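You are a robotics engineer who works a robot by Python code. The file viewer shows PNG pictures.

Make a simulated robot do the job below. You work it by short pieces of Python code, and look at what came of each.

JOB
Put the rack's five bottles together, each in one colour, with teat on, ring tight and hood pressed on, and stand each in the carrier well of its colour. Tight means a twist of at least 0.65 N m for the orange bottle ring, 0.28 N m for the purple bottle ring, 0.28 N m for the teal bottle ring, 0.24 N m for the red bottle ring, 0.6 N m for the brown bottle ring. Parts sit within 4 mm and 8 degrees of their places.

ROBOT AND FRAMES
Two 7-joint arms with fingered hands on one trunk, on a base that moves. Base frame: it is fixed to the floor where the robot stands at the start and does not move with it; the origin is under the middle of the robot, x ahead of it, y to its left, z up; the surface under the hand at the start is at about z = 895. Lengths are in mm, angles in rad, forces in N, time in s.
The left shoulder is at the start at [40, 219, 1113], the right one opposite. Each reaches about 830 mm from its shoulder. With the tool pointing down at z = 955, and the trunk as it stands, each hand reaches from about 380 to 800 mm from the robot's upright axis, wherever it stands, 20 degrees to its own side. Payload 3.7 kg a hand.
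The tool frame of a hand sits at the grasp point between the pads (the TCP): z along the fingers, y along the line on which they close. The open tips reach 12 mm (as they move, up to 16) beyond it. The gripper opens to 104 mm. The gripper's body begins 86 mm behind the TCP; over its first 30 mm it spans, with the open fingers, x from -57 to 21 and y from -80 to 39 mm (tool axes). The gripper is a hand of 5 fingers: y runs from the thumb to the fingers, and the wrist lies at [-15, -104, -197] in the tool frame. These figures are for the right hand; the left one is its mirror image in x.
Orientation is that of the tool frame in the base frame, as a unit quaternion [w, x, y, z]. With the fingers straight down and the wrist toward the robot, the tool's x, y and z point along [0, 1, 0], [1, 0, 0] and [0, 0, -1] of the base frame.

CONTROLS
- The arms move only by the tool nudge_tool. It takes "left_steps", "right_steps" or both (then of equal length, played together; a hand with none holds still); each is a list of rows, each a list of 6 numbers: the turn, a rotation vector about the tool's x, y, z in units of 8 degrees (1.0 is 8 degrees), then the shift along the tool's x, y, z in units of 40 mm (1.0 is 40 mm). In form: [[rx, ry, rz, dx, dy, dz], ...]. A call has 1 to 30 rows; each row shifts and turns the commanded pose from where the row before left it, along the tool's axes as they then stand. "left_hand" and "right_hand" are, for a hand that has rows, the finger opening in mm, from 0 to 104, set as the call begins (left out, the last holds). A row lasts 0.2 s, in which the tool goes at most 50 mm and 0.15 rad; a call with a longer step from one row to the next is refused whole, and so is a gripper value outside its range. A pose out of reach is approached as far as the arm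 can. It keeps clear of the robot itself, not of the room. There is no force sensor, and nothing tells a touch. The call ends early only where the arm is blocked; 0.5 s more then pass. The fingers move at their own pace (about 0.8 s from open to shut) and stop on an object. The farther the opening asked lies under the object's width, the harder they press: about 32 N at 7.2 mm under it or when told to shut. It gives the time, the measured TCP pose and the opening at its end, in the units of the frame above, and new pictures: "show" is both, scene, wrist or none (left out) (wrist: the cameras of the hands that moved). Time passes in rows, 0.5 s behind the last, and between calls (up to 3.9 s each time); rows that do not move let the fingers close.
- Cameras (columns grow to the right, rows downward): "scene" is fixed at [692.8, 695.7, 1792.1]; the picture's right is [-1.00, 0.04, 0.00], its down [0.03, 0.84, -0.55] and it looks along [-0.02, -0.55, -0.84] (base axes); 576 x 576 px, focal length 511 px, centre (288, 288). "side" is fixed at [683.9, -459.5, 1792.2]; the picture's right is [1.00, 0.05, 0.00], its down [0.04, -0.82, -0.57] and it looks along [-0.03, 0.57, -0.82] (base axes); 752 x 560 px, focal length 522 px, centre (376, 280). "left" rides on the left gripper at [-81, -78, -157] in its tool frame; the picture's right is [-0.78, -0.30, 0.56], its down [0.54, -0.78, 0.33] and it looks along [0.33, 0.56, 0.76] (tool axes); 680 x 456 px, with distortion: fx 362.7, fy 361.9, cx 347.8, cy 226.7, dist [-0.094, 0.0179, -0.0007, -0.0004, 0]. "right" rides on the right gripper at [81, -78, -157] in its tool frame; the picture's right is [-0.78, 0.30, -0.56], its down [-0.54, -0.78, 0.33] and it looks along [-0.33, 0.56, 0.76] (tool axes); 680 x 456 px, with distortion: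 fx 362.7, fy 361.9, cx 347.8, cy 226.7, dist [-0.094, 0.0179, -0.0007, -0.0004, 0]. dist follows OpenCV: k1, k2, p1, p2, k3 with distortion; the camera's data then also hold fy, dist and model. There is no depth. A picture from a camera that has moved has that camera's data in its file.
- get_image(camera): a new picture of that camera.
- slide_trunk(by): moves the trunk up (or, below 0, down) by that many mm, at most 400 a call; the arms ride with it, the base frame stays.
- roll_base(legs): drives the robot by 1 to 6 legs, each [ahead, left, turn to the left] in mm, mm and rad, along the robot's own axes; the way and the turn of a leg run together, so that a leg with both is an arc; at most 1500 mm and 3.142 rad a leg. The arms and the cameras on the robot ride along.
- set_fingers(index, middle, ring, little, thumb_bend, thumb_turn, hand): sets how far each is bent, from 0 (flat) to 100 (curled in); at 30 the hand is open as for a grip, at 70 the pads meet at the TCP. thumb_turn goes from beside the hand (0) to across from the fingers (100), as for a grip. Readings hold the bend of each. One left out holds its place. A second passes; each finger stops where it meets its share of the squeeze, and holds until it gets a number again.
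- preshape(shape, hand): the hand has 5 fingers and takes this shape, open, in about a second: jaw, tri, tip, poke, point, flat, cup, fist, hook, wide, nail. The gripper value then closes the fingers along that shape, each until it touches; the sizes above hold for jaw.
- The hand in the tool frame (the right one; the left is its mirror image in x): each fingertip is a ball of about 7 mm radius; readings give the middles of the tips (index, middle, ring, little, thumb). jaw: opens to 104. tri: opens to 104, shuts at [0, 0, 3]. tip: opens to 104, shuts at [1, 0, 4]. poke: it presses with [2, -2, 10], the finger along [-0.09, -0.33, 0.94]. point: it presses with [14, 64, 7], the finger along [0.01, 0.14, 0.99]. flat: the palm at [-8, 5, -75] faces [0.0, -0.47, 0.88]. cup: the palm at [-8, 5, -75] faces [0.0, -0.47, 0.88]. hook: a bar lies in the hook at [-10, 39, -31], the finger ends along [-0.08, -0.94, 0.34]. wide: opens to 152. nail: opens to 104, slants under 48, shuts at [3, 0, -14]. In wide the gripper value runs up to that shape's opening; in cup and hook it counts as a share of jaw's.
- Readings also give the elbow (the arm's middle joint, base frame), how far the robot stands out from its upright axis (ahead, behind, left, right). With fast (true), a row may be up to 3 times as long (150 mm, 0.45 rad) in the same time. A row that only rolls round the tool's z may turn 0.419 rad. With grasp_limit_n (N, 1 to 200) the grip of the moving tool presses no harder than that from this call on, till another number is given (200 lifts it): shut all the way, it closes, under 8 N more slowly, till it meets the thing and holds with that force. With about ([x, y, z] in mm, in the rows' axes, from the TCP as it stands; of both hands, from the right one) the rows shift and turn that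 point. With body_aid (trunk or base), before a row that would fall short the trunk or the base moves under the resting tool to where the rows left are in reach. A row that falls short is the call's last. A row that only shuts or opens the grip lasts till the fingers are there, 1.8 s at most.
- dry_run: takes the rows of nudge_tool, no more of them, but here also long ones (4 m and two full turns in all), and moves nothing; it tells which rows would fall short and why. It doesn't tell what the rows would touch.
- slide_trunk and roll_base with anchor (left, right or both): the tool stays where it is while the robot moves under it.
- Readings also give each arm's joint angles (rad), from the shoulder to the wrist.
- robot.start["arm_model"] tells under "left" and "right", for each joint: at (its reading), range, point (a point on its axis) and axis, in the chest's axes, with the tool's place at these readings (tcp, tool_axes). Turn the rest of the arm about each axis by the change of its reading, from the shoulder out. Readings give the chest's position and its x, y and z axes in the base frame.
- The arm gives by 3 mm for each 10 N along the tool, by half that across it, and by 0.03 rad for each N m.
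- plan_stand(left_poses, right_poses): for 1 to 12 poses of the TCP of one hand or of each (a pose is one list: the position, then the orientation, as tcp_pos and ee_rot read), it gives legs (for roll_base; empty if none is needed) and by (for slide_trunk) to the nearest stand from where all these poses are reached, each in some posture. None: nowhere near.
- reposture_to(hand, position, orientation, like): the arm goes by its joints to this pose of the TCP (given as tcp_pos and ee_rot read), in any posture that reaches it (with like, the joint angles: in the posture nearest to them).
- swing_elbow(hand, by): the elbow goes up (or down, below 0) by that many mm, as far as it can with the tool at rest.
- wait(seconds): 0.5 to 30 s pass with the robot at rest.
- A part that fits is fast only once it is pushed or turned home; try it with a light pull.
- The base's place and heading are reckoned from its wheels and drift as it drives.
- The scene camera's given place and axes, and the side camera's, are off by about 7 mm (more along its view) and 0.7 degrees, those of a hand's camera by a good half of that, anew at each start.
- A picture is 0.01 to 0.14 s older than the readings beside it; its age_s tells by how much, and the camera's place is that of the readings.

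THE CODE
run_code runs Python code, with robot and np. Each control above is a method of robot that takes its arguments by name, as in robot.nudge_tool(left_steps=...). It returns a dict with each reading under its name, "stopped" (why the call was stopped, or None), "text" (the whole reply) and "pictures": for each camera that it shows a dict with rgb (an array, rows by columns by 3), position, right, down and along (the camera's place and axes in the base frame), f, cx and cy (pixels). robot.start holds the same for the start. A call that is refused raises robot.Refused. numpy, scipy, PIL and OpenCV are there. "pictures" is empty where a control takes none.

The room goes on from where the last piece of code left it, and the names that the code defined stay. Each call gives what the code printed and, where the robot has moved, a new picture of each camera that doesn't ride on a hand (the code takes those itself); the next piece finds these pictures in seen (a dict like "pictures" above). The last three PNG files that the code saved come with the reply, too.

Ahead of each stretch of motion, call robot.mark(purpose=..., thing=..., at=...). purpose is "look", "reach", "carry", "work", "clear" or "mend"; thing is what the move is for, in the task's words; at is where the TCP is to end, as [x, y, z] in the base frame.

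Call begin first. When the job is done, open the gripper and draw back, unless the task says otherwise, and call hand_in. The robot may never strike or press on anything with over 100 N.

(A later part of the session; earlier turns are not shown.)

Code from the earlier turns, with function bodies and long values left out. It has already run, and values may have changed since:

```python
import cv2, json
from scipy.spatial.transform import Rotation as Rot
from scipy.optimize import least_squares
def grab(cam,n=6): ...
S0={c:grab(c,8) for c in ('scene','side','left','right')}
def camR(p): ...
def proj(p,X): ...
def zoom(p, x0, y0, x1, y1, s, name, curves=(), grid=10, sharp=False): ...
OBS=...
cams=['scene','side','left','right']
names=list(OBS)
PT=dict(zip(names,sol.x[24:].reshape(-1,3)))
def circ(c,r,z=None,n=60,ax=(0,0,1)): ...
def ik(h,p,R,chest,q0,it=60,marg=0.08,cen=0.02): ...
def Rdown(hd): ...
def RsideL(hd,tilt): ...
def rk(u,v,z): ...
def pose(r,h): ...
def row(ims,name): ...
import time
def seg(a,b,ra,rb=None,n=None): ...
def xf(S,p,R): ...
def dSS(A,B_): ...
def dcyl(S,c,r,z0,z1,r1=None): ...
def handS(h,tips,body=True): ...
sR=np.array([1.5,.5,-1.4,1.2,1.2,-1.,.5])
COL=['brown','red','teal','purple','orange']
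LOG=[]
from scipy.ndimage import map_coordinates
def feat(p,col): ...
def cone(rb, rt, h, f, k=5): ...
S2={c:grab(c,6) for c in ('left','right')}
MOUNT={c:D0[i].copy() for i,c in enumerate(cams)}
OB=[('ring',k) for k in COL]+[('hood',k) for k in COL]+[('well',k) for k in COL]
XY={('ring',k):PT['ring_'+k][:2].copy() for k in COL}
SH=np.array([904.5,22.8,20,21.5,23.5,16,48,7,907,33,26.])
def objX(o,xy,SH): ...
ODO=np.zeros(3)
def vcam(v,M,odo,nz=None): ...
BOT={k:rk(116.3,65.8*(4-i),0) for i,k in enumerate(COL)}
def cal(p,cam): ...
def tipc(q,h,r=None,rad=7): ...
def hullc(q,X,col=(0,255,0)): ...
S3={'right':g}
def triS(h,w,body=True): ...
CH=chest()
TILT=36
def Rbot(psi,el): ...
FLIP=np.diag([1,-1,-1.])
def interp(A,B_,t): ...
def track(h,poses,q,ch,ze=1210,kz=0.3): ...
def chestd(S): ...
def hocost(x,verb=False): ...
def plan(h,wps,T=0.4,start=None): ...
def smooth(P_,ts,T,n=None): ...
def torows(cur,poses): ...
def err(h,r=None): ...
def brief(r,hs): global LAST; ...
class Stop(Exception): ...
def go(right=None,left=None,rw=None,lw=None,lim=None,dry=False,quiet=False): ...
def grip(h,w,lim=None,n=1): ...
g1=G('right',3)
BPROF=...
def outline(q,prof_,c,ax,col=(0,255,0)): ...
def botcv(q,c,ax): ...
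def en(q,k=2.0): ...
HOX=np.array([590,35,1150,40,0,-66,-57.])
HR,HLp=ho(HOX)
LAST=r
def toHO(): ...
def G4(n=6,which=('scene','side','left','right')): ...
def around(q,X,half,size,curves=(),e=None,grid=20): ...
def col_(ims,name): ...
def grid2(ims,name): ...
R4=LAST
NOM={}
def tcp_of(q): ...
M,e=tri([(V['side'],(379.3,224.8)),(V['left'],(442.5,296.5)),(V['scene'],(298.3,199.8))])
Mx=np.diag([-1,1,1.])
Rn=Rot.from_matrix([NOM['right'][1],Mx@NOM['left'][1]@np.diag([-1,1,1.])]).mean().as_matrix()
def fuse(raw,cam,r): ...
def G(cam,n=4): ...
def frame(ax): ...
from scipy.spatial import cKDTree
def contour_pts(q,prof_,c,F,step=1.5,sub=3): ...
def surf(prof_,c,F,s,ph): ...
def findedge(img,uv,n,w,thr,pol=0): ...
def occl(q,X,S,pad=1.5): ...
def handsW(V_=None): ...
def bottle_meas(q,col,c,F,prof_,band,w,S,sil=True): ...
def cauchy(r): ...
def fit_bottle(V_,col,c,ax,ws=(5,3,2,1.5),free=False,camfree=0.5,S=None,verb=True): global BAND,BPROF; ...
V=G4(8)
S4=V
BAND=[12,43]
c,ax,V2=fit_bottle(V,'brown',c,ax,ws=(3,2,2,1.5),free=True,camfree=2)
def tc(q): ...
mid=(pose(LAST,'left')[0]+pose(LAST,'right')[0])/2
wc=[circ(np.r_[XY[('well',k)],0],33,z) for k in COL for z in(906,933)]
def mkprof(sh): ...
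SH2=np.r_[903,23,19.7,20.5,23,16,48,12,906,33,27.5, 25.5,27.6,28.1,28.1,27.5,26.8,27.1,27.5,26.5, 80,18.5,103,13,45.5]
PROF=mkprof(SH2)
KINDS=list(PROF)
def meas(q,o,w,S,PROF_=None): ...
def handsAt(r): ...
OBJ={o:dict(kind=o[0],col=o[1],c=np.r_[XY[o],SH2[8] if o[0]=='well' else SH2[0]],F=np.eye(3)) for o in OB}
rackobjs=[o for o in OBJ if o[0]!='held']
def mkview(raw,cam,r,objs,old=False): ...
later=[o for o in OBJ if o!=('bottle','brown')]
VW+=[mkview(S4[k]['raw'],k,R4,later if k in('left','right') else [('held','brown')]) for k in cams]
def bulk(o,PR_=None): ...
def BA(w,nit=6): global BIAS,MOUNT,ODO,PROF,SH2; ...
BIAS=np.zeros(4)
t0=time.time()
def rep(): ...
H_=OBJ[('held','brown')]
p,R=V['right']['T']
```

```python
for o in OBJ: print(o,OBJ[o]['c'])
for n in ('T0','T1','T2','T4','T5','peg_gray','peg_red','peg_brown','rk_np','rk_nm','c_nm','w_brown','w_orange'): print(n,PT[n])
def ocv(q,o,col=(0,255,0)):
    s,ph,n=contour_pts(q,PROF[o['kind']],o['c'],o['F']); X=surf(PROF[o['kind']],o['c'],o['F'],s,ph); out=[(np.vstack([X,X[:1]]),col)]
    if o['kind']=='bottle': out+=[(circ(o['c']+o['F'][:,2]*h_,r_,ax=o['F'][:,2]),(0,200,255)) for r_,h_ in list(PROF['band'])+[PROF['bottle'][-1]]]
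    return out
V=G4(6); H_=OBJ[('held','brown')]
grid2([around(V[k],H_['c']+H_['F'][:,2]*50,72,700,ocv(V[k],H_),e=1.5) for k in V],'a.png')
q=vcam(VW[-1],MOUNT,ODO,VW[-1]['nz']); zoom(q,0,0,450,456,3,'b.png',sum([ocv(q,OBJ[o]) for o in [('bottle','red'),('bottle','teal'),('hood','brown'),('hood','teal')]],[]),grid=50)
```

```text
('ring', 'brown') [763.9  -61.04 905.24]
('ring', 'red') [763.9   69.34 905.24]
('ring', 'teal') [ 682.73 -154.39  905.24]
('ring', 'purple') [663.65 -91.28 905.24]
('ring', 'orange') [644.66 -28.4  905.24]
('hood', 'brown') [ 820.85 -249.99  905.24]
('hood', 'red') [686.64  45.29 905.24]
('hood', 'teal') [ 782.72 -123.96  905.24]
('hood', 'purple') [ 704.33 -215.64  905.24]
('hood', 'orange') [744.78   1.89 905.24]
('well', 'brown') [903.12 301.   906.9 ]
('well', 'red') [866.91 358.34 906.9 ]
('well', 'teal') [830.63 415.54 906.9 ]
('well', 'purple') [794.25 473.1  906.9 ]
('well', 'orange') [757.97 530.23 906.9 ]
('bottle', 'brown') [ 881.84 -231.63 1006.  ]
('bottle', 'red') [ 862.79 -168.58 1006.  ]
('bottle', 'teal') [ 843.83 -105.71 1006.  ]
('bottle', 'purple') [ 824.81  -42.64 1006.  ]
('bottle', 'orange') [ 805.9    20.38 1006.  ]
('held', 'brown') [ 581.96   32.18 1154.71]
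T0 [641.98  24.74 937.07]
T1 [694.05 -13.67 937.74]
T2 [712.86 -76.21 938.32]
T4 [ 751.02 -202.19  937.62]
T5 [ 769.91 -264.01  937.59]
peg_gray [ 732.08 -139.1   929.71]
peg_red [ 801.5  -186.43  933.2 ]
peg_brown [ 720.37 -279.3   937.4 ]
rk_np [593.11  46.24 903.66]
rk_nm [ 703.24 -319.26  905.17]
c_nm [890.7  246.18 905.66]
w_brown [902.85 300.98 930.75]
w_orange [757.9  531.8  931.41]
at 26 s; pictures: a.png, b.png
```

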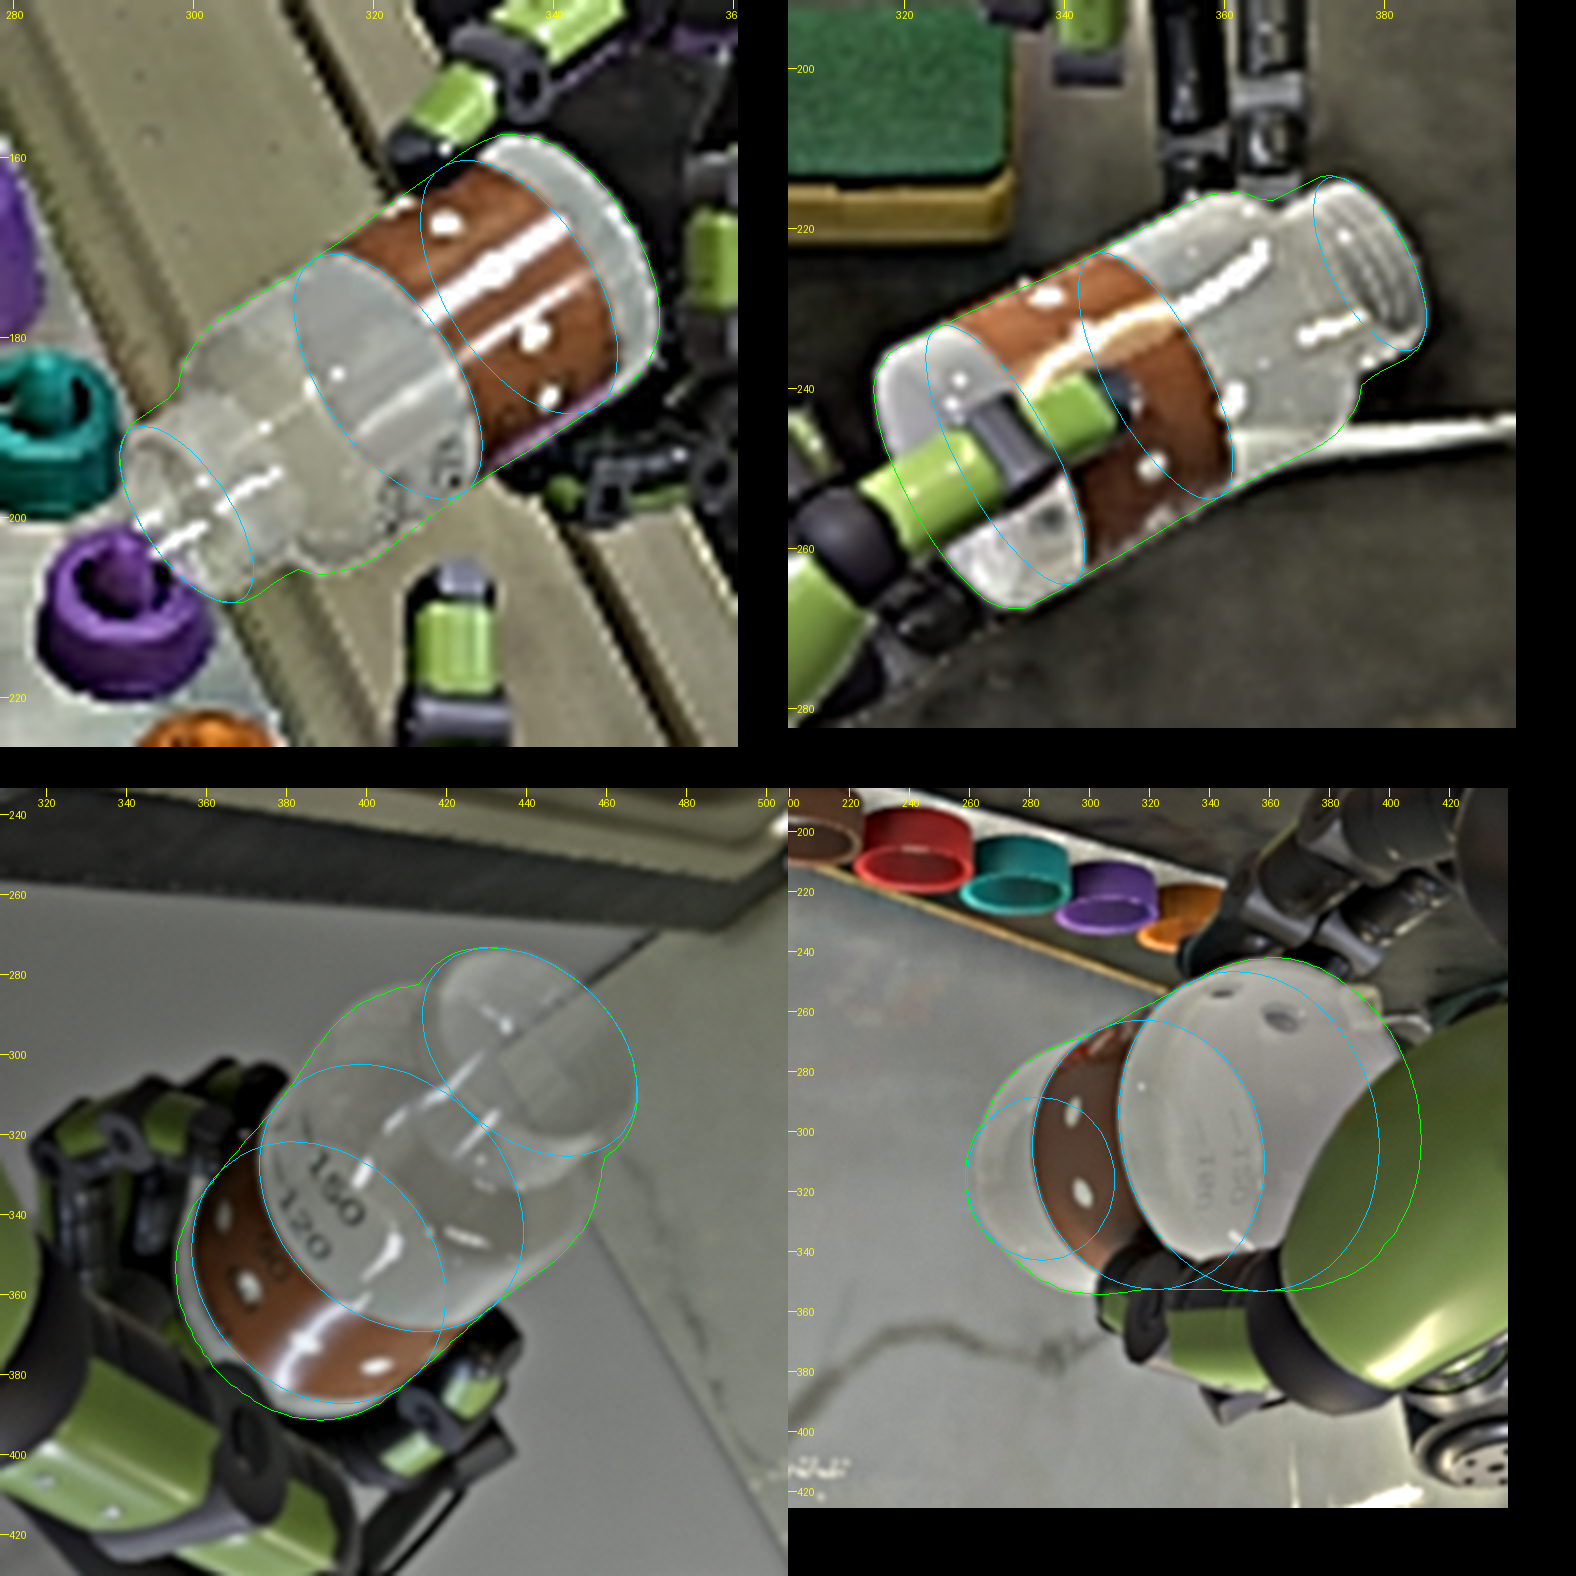

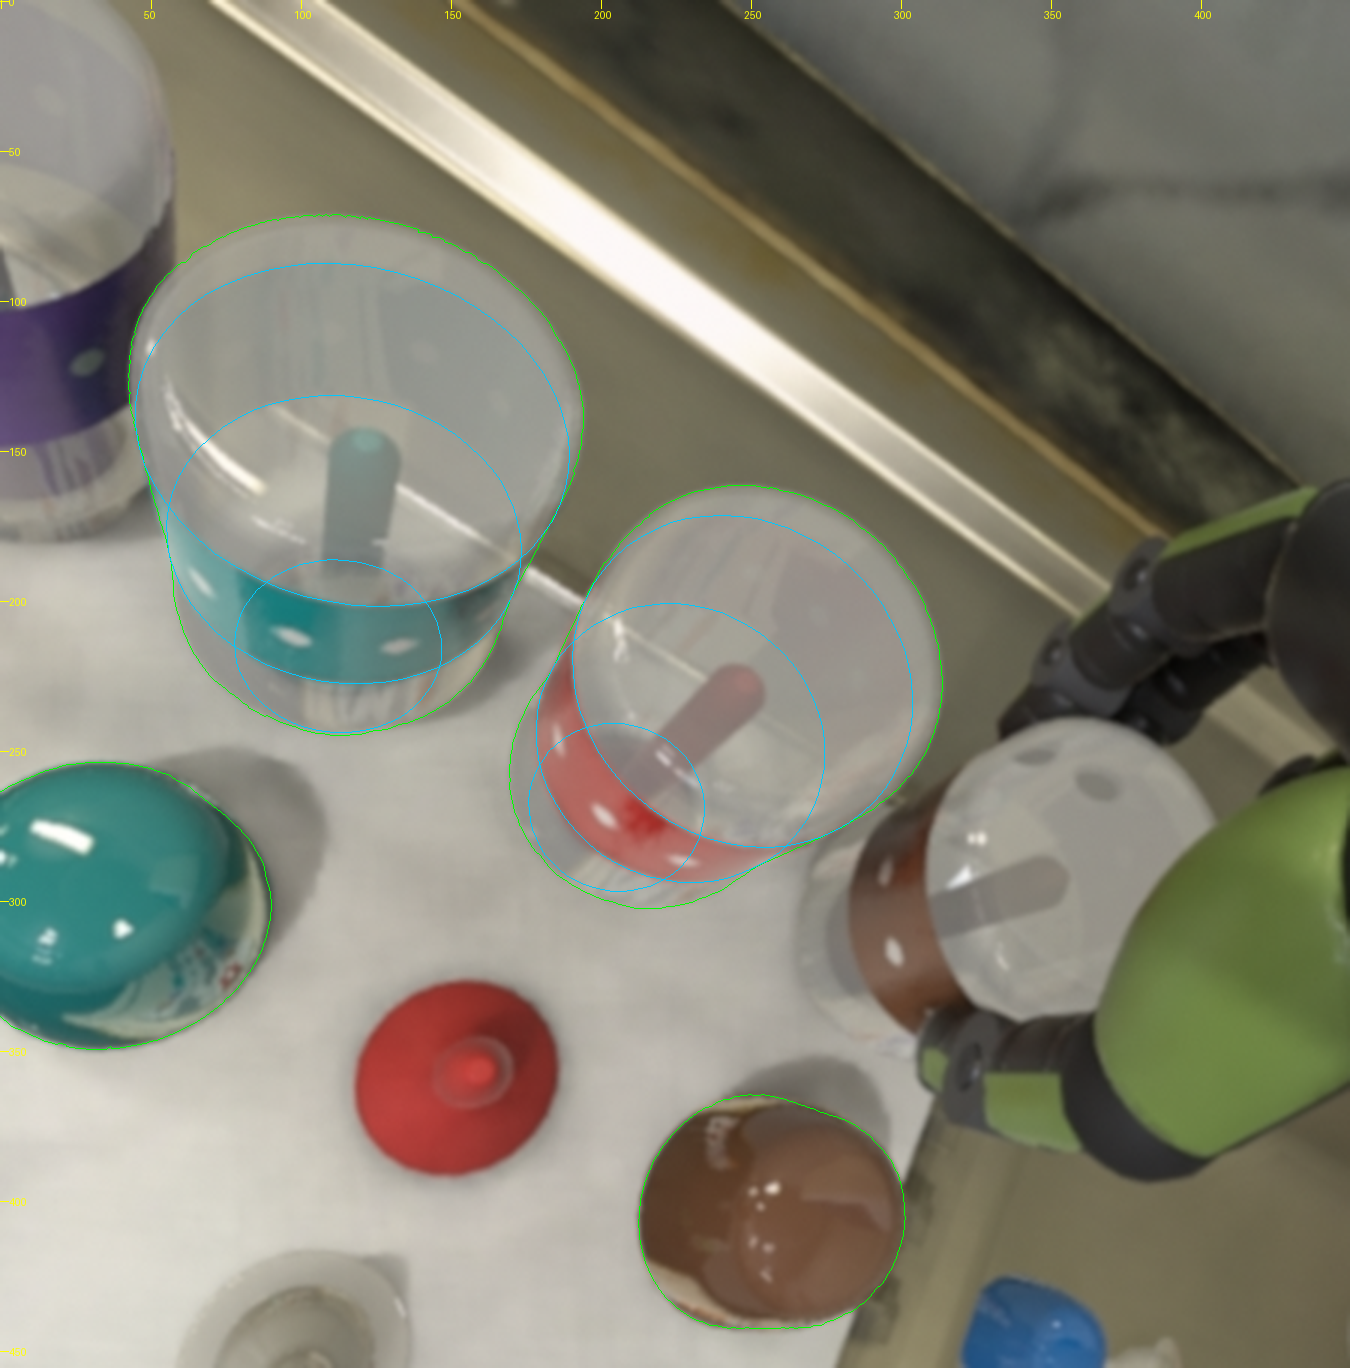

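```python
SH2[20]=80.5; SH2[21]=18.4; SH2[22]=101.3; PROF=mkprof(SH2); print(PROF['bottle'].T)
def shq(q,o): q=dict(q); q['position']=q['position']+o[0]*q['right']+o[1]*q['down']; return q
def fit(V_,objs,ws=(4,3,2,1.5),camfree=0.5,S=None,prior=(8,8),extra=None,verb=True):
    """5-DOF fit of objs (list of dicts; 'tilt':False keeps the axis) to the views; returns shifted cameras"""
    ks=list(V_); S=handsAt(LAST) if S is None else S; off=np.zeros((len(ks),2)); o0=[(o['c'].copy(),o['F'].copy()) for o in objs]
    x=np.zeros(5*len(objs)+2*len(ks))
    def unp(x):
        out=[]
        for j,(c,F) in enumerate(o0):
            d=x[5*j:5*j+5]; hm=PROF[objs[j]['kind']][:,1].max()/2; F2=F@Rot.from_rotvec([d[3]/57.3,d[4]/57.3,0]).as_matrix(); out.append((c+F[:,2]*hm+d[:3]-F2[:,2]*hm,F2))
        return out,x[5*len(objs):].reshape(-1,2)
    for w in ws:
        Ms=[]
        for i,k in enumerate(ks):
            for j,o in enumerate(objs):
                if k in o.get('skip',()): continue
                S2_=np.vstack([S]+[bulk(o2) for o2 in objs if o2 is not o and o2['kind'] in('ring','hood')]+([extra] if extra is not None else []))
                for m in meas(shq(V_[k],off[i]),o,w*(1 if k in('left','right') else .7)+.3,S2_):
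                    kd,s,ph,e,n=m
                    if 'hr' in o and len(s):
                        hh=np.interp(s,np.arange(len(PROF[kd])),PROF[kd][:,1]); ok=(hh>=o['hr'][0])&(hh<=o['hr'][1]); m=(kd,s[ok],ph[ok],e[ok],n[ok])
                    if len(m[1]): Ms.append((i,j)+m)
        def f(x):
            P_,o=unp(x); out=[]
            for i,j,kd,s,ph,e,n in Ms: out.append(.4*cauchy(np.sum((proj(shq(V_[ks[i]],o[i]),surf(PROF[kd],*P_[j],s,ph))-e)*n,1)/(.2+w*.1)))
            out.append((o/np.array([[camfree*(1.5 if k in('scene','side') else 1)] for k in ks])).ravel())
            for j,ob in enumerate(objs): pr=ob.get('prior',prior); out+=[x[5*j:5*j+3]/pr[0],x[5*j+3:5*j+5]/pr[1]]
            return np.concatenate(out)
        s=least_squares(f,x,max_nfev=15); x=s.x; P_,off=unp(x)
        for o,(c,F) in zip(objs,P_): o['c'],o['F']=c,F
    try: sd=np.sqrt(np.diag(np.linalg.inv(s.jac.T@s.jac)))
    except Exception: sd=np.zeros(len(x))
    if verb:
        for j,o in enumerate(objs): print(o['kind'],o.get('col'),'c',o['c'].round(1),'axis',o['F'][:,2].round(3),'moved',x[5*j:5*j+5].round(1),'sd',sd[5*j:5*j+5].round(1),'n',{k:sum(len(m[3]) for m in Ms if m[0]==i and m[1]==j) for i,k in enumerate(ks)})
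        print('  cost/n',round(s.cost/len(s.fun),3),'cam off',dict(zip(ks,off.round(1).tolist())))
    return {k:shq(V_[k],off[i]) for i,k in enumerate(ks)}
bot=dict(kind='bottle',col='brown',c=H_['c'].copy(),F=H_['F'].copy())
V2=fit(V,[bot],ws=(2,1.5))
def Lgrasp(bot,ht=48.):
    a=bot['F'][:,2]; a0=Rbot(HOX[3],HOX[4])[:,2]; k=np.cross(a0,a); dR=Rot.from_rotvec(k/np.linalg.norm(k)*np.arcsin(np.linalg.norm(k))).as_matrix(); R=dR@HLp[1]
    fw=R[:,2]-a*(a@R[:,2]); fw/=np.linalg.norm(fw)
    return bot['c']+a*ht+fw*1.0-R@np.array([0.3,-0.7,4.0]),R
Lg=Lgrasp(bot); PL=plan('left',[(Lg[0]-Lg[1][:,2]*40,Lg[1],130),(Lg[0],Lg[1],80)])
SRn=xf(triS('right',50),*pose(LAST,'right')); print(Lg[0],[round(dSS(SRn,xf(triS('left',78),p,R))) for p,R in PL],round(dSS(SRn,xf(triS('left',52),*Lg))))
go(left=PL,dry=True)
robot.mark(purpose='reach',thing='brown bottle (left hand takes it over)',at=list(Lg[0]))
r=go(left=PL,lw=78)
V=G4(4); grid2([around(V[k],bot['c']+bot['F'][:,2]*50,90,700,ocv(V[k],bot)+tc(V[k])) for k in V],'a.png')
```

```text
[[ 26.28  27.59  28.02  27.91  27.44  26.78  26.85  27.4   27.1   24.25  18.4   18.4   17.4 ]
 [  0.     2.     6.    12.    28.    44.    58.    70.    75.5   80.5   85.5   99.8  101.3 ]]
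bottle brown c [ 582.3   33.  1154.8] axis [ 0.77  0.63 -0.03] moved [ 0.5  0.7  0.2  0.2 -0.1] sd [0.3 0.3 0.3 0.1 0.1] n {'scene': 128, 'side': 145, 'left': 243, 'right': 242}
  cost/n 0.06 cam off {'scene': [-0.3, 0.2], 'side': [0.2, -0.6], 'left': [0.2, 0.4], 'right': [0.1, 0.3]}
[ 620.23   66.51 1152.31] [76, 59, 39, 24, 14, 8, 6] 2
every row is in reach
left fingertips at the last pose, as now bent (base frame): [[633.0, 58.0, 1095.0], [615.0, 55.0, 1094.0], [592.0, 120.0, 1152.0], [580.0, 127.0, 1152.0], [617.0, 71.0, 1212.0]]
t28.2 L tcp [619.9, 67.1, 1152.2] err [-0.3  0.6 -0.1] mrad [-2.  4. -1.] w 78.3 q [ 1.49  1.01 -1.44  1.62  2.46 -1.1   1.91] el [ 321.  397. 1215.] z1225.5
at 28 s; pictures: scene, side, a.png
```

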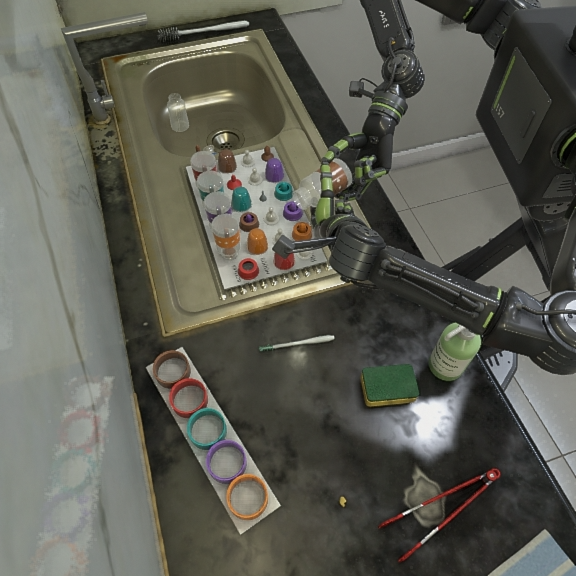

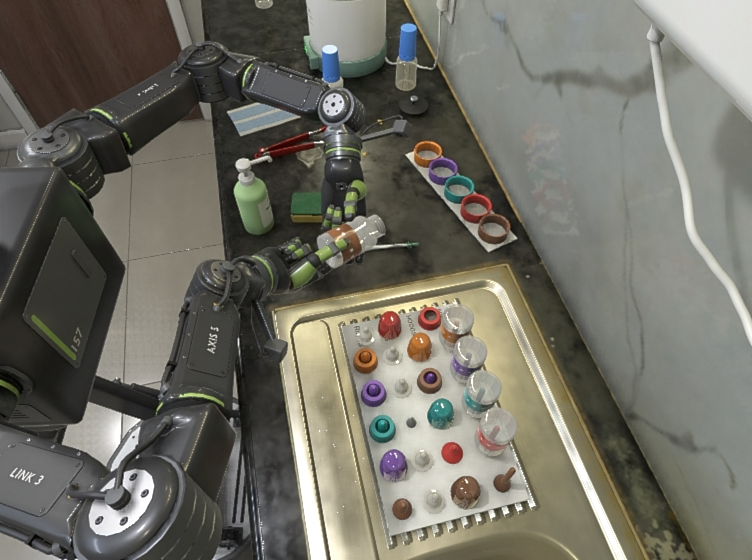

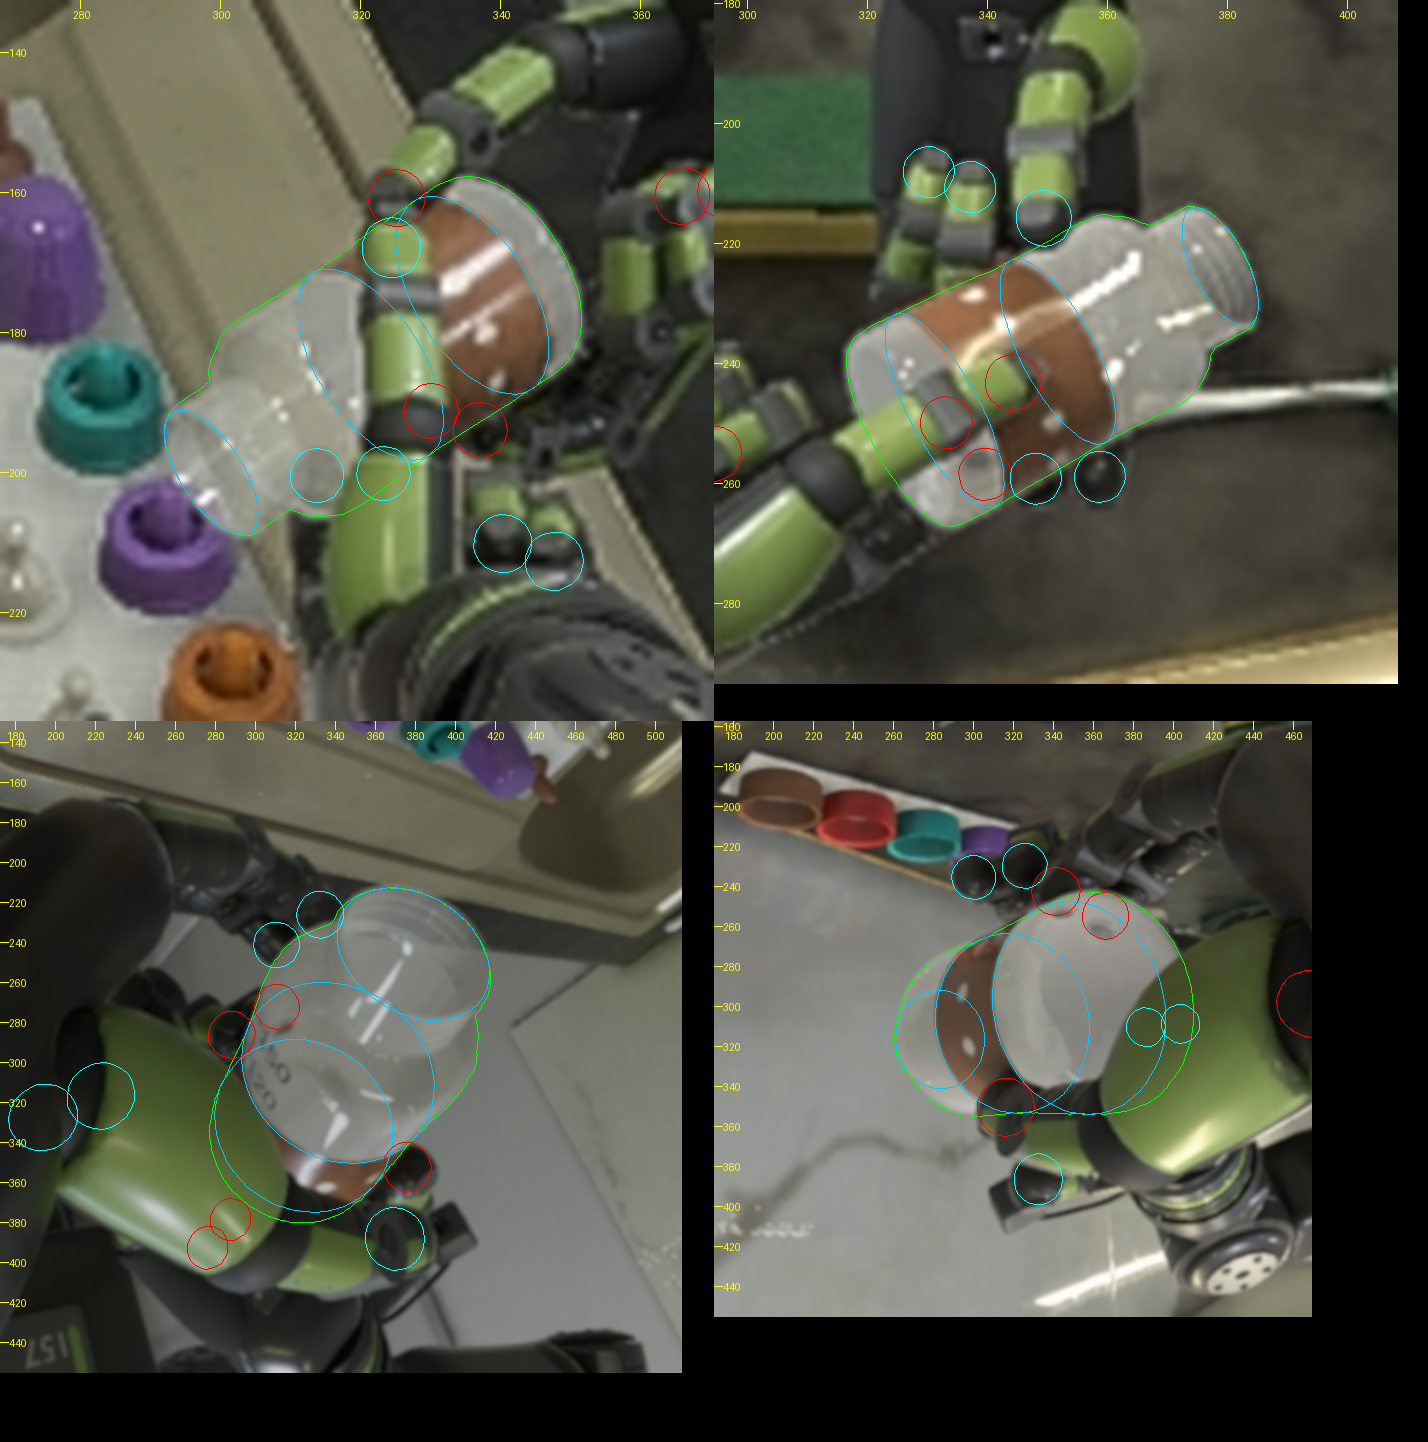

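```python
r=grip('left',36,lim=200); print(r['right_fingertips'])
V=G4(4); V2=fit(V,[bot],ws=(3,2,1.5)); p,R=V['left']['T']; print(R.T@(bot['c']+bot['F'][:,2]*48-p),R.T@bot['F'][:,2])
grid2([around(V2[k],bot['c']+bot['F'][:,2]*50,80,700,ocv(V2[k],bot)+tc(V2[k])) for k in V],'a.png')
```

```text
t29.5 L tcp [619.9, 66.8, 1152.4] err [-0.3  0.3  0.1] mrad [-2.  4. -1.] w 42.9 q [ 1.49  1.01 -1.44  1.62  2.46 -1.1   1.91] el [ 321.  397. 1215.] z1225.5 
   tips [-8.7, 31.0, 3.3] [10.3, 33.1, 3.3] [-1.6, -31.0, 2.7] [52.0, 52.0, 98.0, 100.0, 55.0, 100.0]
[[9.6, 27.3, 4.1], [-8.0, 29.6, 3.4], [-24.9, -6.3, -62.8], [-36.8, -6.4, -66.8], [0.3, -33.5, 3.1]]
bottle brown c [ 582.5   33.4 1153.6] axis [ 0.76  0.65 -0.03] moved [-0.4  1.1 -1.1 -1.  -0.1] sd [0.3 0.3 0.3 0.1 0.1] n {'scene': 99, 'side': 126, 'left': 155, 'right': 238}
  cost/n 0.063 cam off {'scene': [-0.2, 0.1], 'side': [-0.1, -0.7], 'left': [-0.9, 0.4], 'right': [-1.0, 0.3]}
[0.84 0.28 2.3 ] [-0.8  -0.01 -0.6 ]
at 29 s; pictures: scene, side, a.png
```

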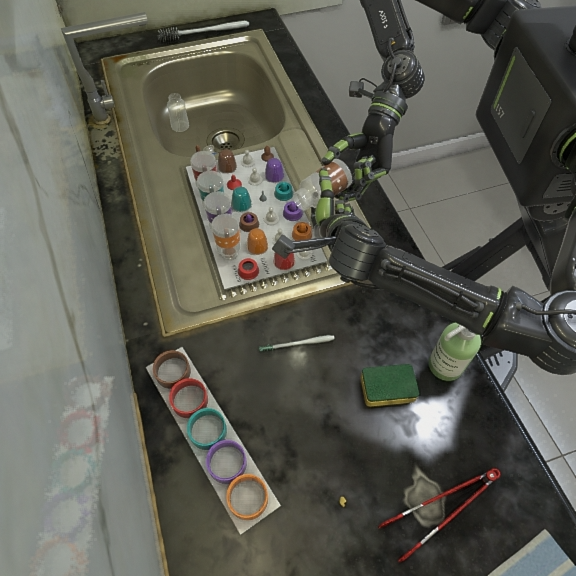

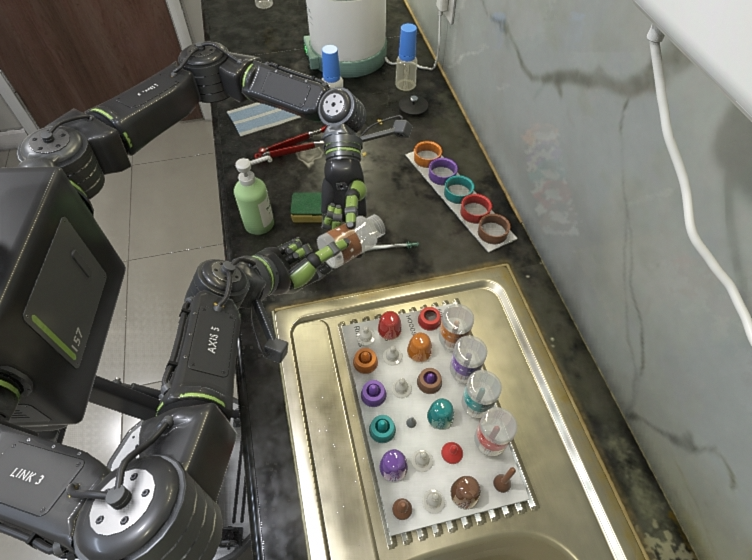

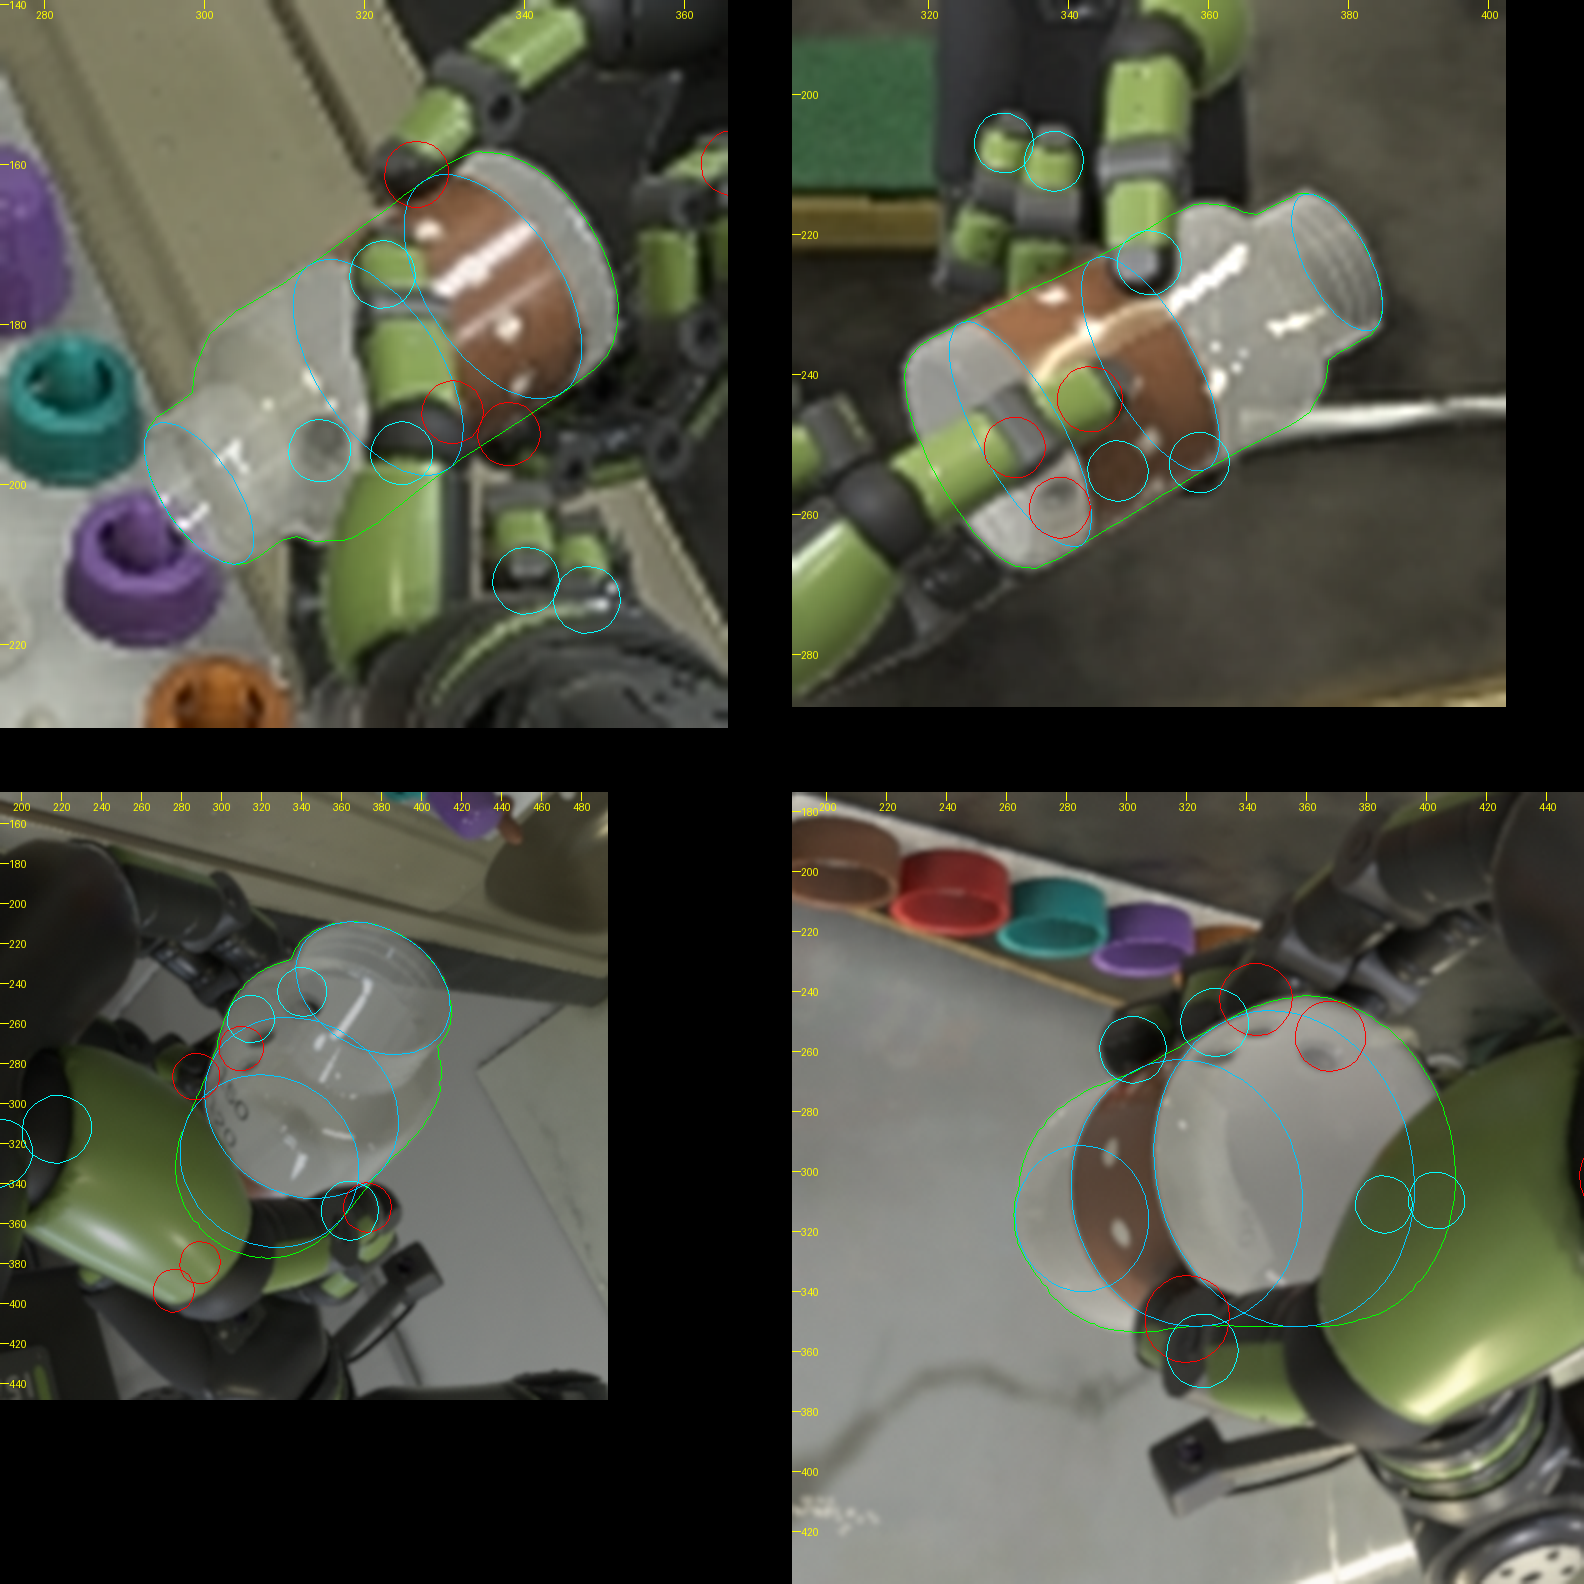

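```python
PROF['teat']=np.array([(18,0),(18,2.5),(12,2.6),(12,8),(11.3,13),(9,18),(5.5,22),(4.3,26),(4.7,30),(5.1,33),(4.4,36),(2.2,38)],float)
TE={n:dict(kind='teat',col=None,c=np.r_[PT[n][:2],SH2[0]],F=np.eye(3)) for n in ('T0','T1','T2','T4','T5')}
def teatcv(q,o):
    a=o['F'][:,2]; pr=PROF['teat']; return outline(q,pr[2:],o['c'],a)+[circ(o['c']+a*pr[i,1],pr[i,0],ax=a) for i in(0,1)]+[(circ(o['c']+a*(pr[-1,1]-5),5,ax=o['c']-q['position']),(255,0,0))]
qs=[vcam(VW[i],MOUNT,ODO,VW[i]['nz']) for i in range(len(VW))]
ims=[]
for i,n in ((9,'T0'),(9,'T2'),(2,'T1'),(3,'T4')):
    q=qs[i]; ims.append(around(q,TE[n]['c']+[0,0,17],30,400,e=2.5)); ims.append(around(q,TE[n]['c']+[0,0,17],30,400,teatcv(q,TE[n]),e=2.5))
row(ims[:4],'a.png'); row(ims[4:],'b.png')
q=qs[6]; row([around(q,TE['T4']['c']+[0,0,17],30,500,e=2.5),around(q,TE['T4']['c']+[0,0,17],30,500,teatcv(q,TE['T4']),e=2.5),around(qs[9],PT['peg_gray']-[0,0,12],25,500,e=2)],'c.png')
```

```text
at 29 s; pictures: a.png, b.png, c.png
```

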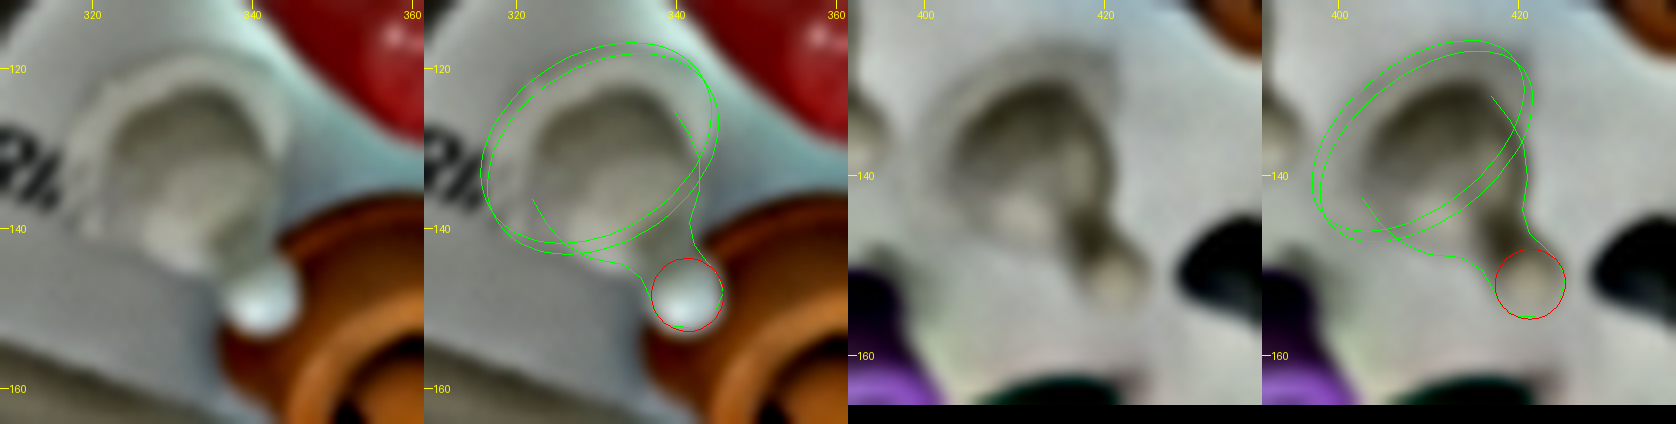

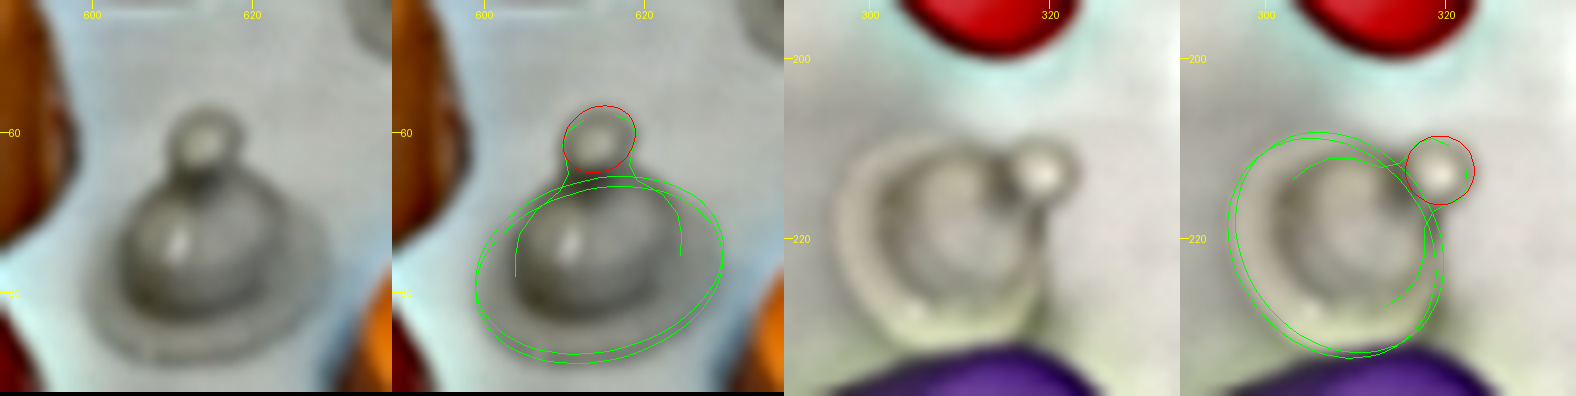

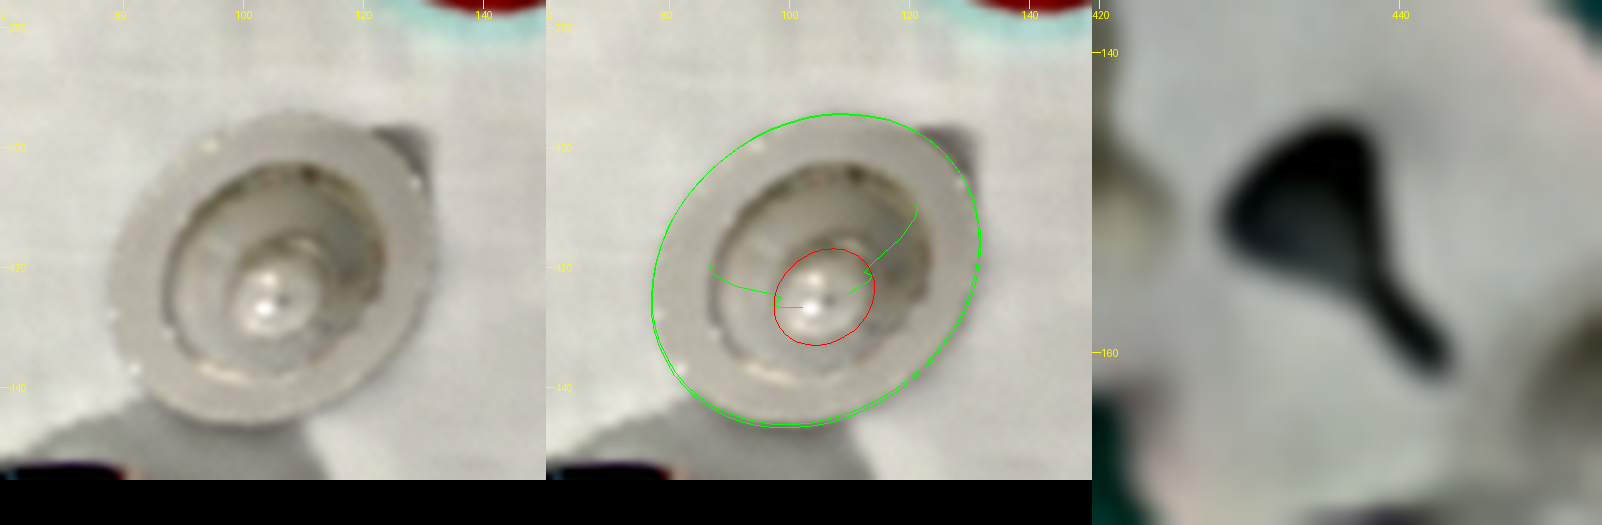

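```python
ZP=float(SH2[0])
ev=OBJ[('hood','brown')]['c']-OBJ[('hood','orange')]['c']; ev[2]=0; PITCH=np.linalg.norm(ev)/4; ev/=np.linalg.norm(ev); eu=np.array([-ev[1],ev[0],0]); O=(OBJ[('ring','orange')]['c']+OBJ[('hood','orange')]['c'])/2*[1,1,0]
print(PITCH,np.degrees(np.arctan2(eu[1],eu[0])),[((TE[n]['c']-O)@np.c_[eu,ev]).round(1) for n in TE])
for n,i in (('T1',0),('T2',1),('T4',3),('T5',4)): TE[n]['c']=(TE[n]['c']+rk(0,PITCH*i,ZP))/2
RACK={o:OBJ[o] for o in OBJ if o[0] in('ring','hood','bottle') and o!=('bottle','brown')}; RACK.update({('teat',n):TE[n] for n in TE})
PEGS=[]
for i in range(5):
    PEGS+=[(rk(116.3,PITCH*i,0),5,ZP,ZP+80,5),(rk(116.3,PITCH*i,0),14,ZP,ZP+14,6),(rk(0,PITCH*i,0),8.5,ZP,ZP+26,2),(rk(52.3,PITCH*i,0),17,ZP,ZP+16,6),(rk(52.3,PITCH*i,0),5,ZP,ZP+32,4),(rk(-52.3,PITCH*i,0),15,ZP,ZP+12,7),(rk(-52.3,PITCH*i,0),7,ZP,ZP+36,5)]
def cyls(o):
    c=o['c']; k=o['kind']
    if k=='ring': return [(c,23.2,ZP,ZP+20.5,19.5)]
    if k=='hood': return [(c,23.5,ZP,ZP+35,18.7),(c,18.7,ZP+35,ZP+48,10)]
    if k=='teat': return [(c,18,ZP,ZP+2.5,18),(c,12.3,ZP,ZP+19,9.5),(c,5.2,ZP,ZP+38,5.2)]
    return [(c,28,ZP+22,ZP+101.5,28),(c,18.5,ZP,ZP+22,20)]
def drack(S,skip=(),rack=None,near=None):
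    best=(1e9,None)
    for o,ob in (RACK if rack is None else rack).items():
        if o in skip: continue
        for cy in cyls(ob):
            d=dcyl(S,*cy)
            if d<best[0]: best=(d,o)
    for cy in PEGS:
        if near is not None and np.linalg.norm(cy[0][:2]-near[:2])<8: continue
        d=dcyl(S,*cy)
        if d<best[0]: best=(d,'peg')
    return best
FC=[np.array([[-28,21,-73],[-28,19,-33],[-26,-7,-37],[-25,-6,-58]]),np.array([[-47,13,-78],[-44,13,-42],[-39,-9,-44],[-37,-7,-63]])]
SITE=np.array([530,105,1030.]); HL=-120
SLsite=np.vstack([xf(triS('left',50),SITE+[0,0,50],RsideL(HL,TILT)),seg(SITE+[0,0,25],SITE+[0,0,110],29)])
GZ=dict(teat=15.5,ring=16,hood=27,bottle=87); GW=dict(teat=36,ring=54,hood=54,bottle=72)
ORDER=[('teat','T2'),('ring','brown'),('hood','brown'),('bottle','red'),('teat','T5'),('ring','red'),('hood','red'),('bottle','teal'),('teat','T4'),('ring','teal'),('hood','teal'),('bottle','purple'),('teat','T1'),('ring','purple'),('hood','purple'),('bottle','orange'),('teat','T0'),('ring','orange'),('hood','orange')]
rack=dict(RACK)
for o in ORDER:
    ob=rack.pop(o); s=''
    for hd in range(-45,121,15):
        p=np.r_[ob['c'][:2],ZP+GZ[o[0]]]; S=xf(triS('right',GW[o[0]]),p,Rdown(hd)); d,wh=drack(S,rack=rack,near=p); d2=min(dSS(S+[0,0,dz,0],SLsite) for dz in(0,50,100)) if o[0]!='bottle' else 99
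        q,e,_,_=ik('right',p,Rdown(hd),CH,sR); s+=f' {hd}:{d:.0f}'+(f'/L{d2:.0f}' if d2<35 else '')+('x' if e>1 else '')
    print(o,s)
```

```text
65.77890288412671 16.80437225530837 [array([-39.5, -51.6]), array([-0.8,  0.2]), array([-0.8, 65.5]), array([ -0.7, 197.1]), array([ -0.5, 261.8])]
('teat', 'T2')  -45:10 -30:4 -15:-1 0:-2 15:-5 30:-7 45:-6 60:1 75:7 90:14 105:11 120:8
('ring', 'brown')  -45:-1 -30:-0 -15:-7 0:-9 15:-10 30:-10 45:-10 60:-8 75:-14 90:-14 105:-14x 120:-12x
('hood', 'brown')  -45:25 -30:21 -15:13 0:5 15:2 30:-2 45:9 60:4 75:2 90:3x 105:8x 120:10x
('bottle', 'red')  -45:-2 -30:8 -15:18 0:28 15:34 30:24 45:13 60:2x 75:-7x 90:-8x 105:-8x 120:-8x
('teat', 'T5')  -45:17 -30:16 -15:12 0:10 15:4 30:1 45:6 60:13 75:13 90:16 105:10x 120:8x
('ring', 'red')  -45:-10/L34x -30:-10/L21x -15:-9/L20x 0:-10/L34 15:-14 30:-14/L26 45:-14 60:-11 75:-7x 90:-3x 105:1x 120:-5x
('hood', 'red')  -45:8/L-25x -30:3/L-20 -15:4/L-6 0:7/L-17 15:1/L-17 30:-0/L-10 45:4/L16 60:12 75:14 90:9 105:9 120:13x
('bottle', 'teal')  -45:-2x -30:8 -15:18 0:28 15:30 30:24 45:14 60:3 75:-7x 90:-8x 105:-8x 120:-8x
('teat', 'T4')  -45:4 -30:7 -15:1 0:-4 15:-6 30:-5 45:-1 60:5 75:12 90:16 105:18 120:12x
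('ring', 'teal')  -45:-4 -30:6 -15:10 0:5 15:4 30:-2 45:6 60:13 75:6 90:3 105:0 120:-3
('hood', 'teal')  -45:16 -30:23 -15:17 0:11 15:2 30:-2 45:9 60:4 75:2 90:3 105:8x 120:10x
('bottle', 'purple')  -45:-2x -30:8 -15:18 0:28 15:34 30:24 45:13 60:2 75:-7x 90:-8x 105:-8x 120:-8x
('teat', 'T1')  -45:9/L10 -30:2/L23 -15:-3/L16 0:-5/L11 15:-8/L22 30:-9 45:-8 60:-1 75:-0 90:0 105:1 120:3
('ring', 'purple')  -45:10 -30:18 -15:10 0:5 15:4 30:-2 45:6 60:13 75:6 90:3 105:-0 120:-3
('hood', 'purple')  -45:16 -30:18 -15:9 0:5 15:5 30:0 45:6 60:15 75:20 90:16 105:13 120:8
('bottle', 'orange')  -45:13x -30:24x -15:36 0:32 15:30 30:31 45:35 60:36 75:25x 90:15x 105:10x 120:13x
('teat', 'T0')  -45:0/L-44 -30:7/L-33 -15:13/L-18 0:14/L-23 15:16/L-28 30:18/L1 45:12/L33 60:6 75:1 90:-1 105:-0 120:3
('ring', 'orange')  -45:12/L-0 -30:18/L0 -15:10/L-4 0:5/L-1 15:4/L24 30:-2 45:6 60:14 75:19 90:19 105:16 120:18
('hood', 'orange')  -45:15/L32 -30:23 -15:17 0:11 15:2 30:-2 45:9 60:17 75:9 90:3 105:8x 120:10x
at 29 s; pictures: none, as the robot has not moved
```

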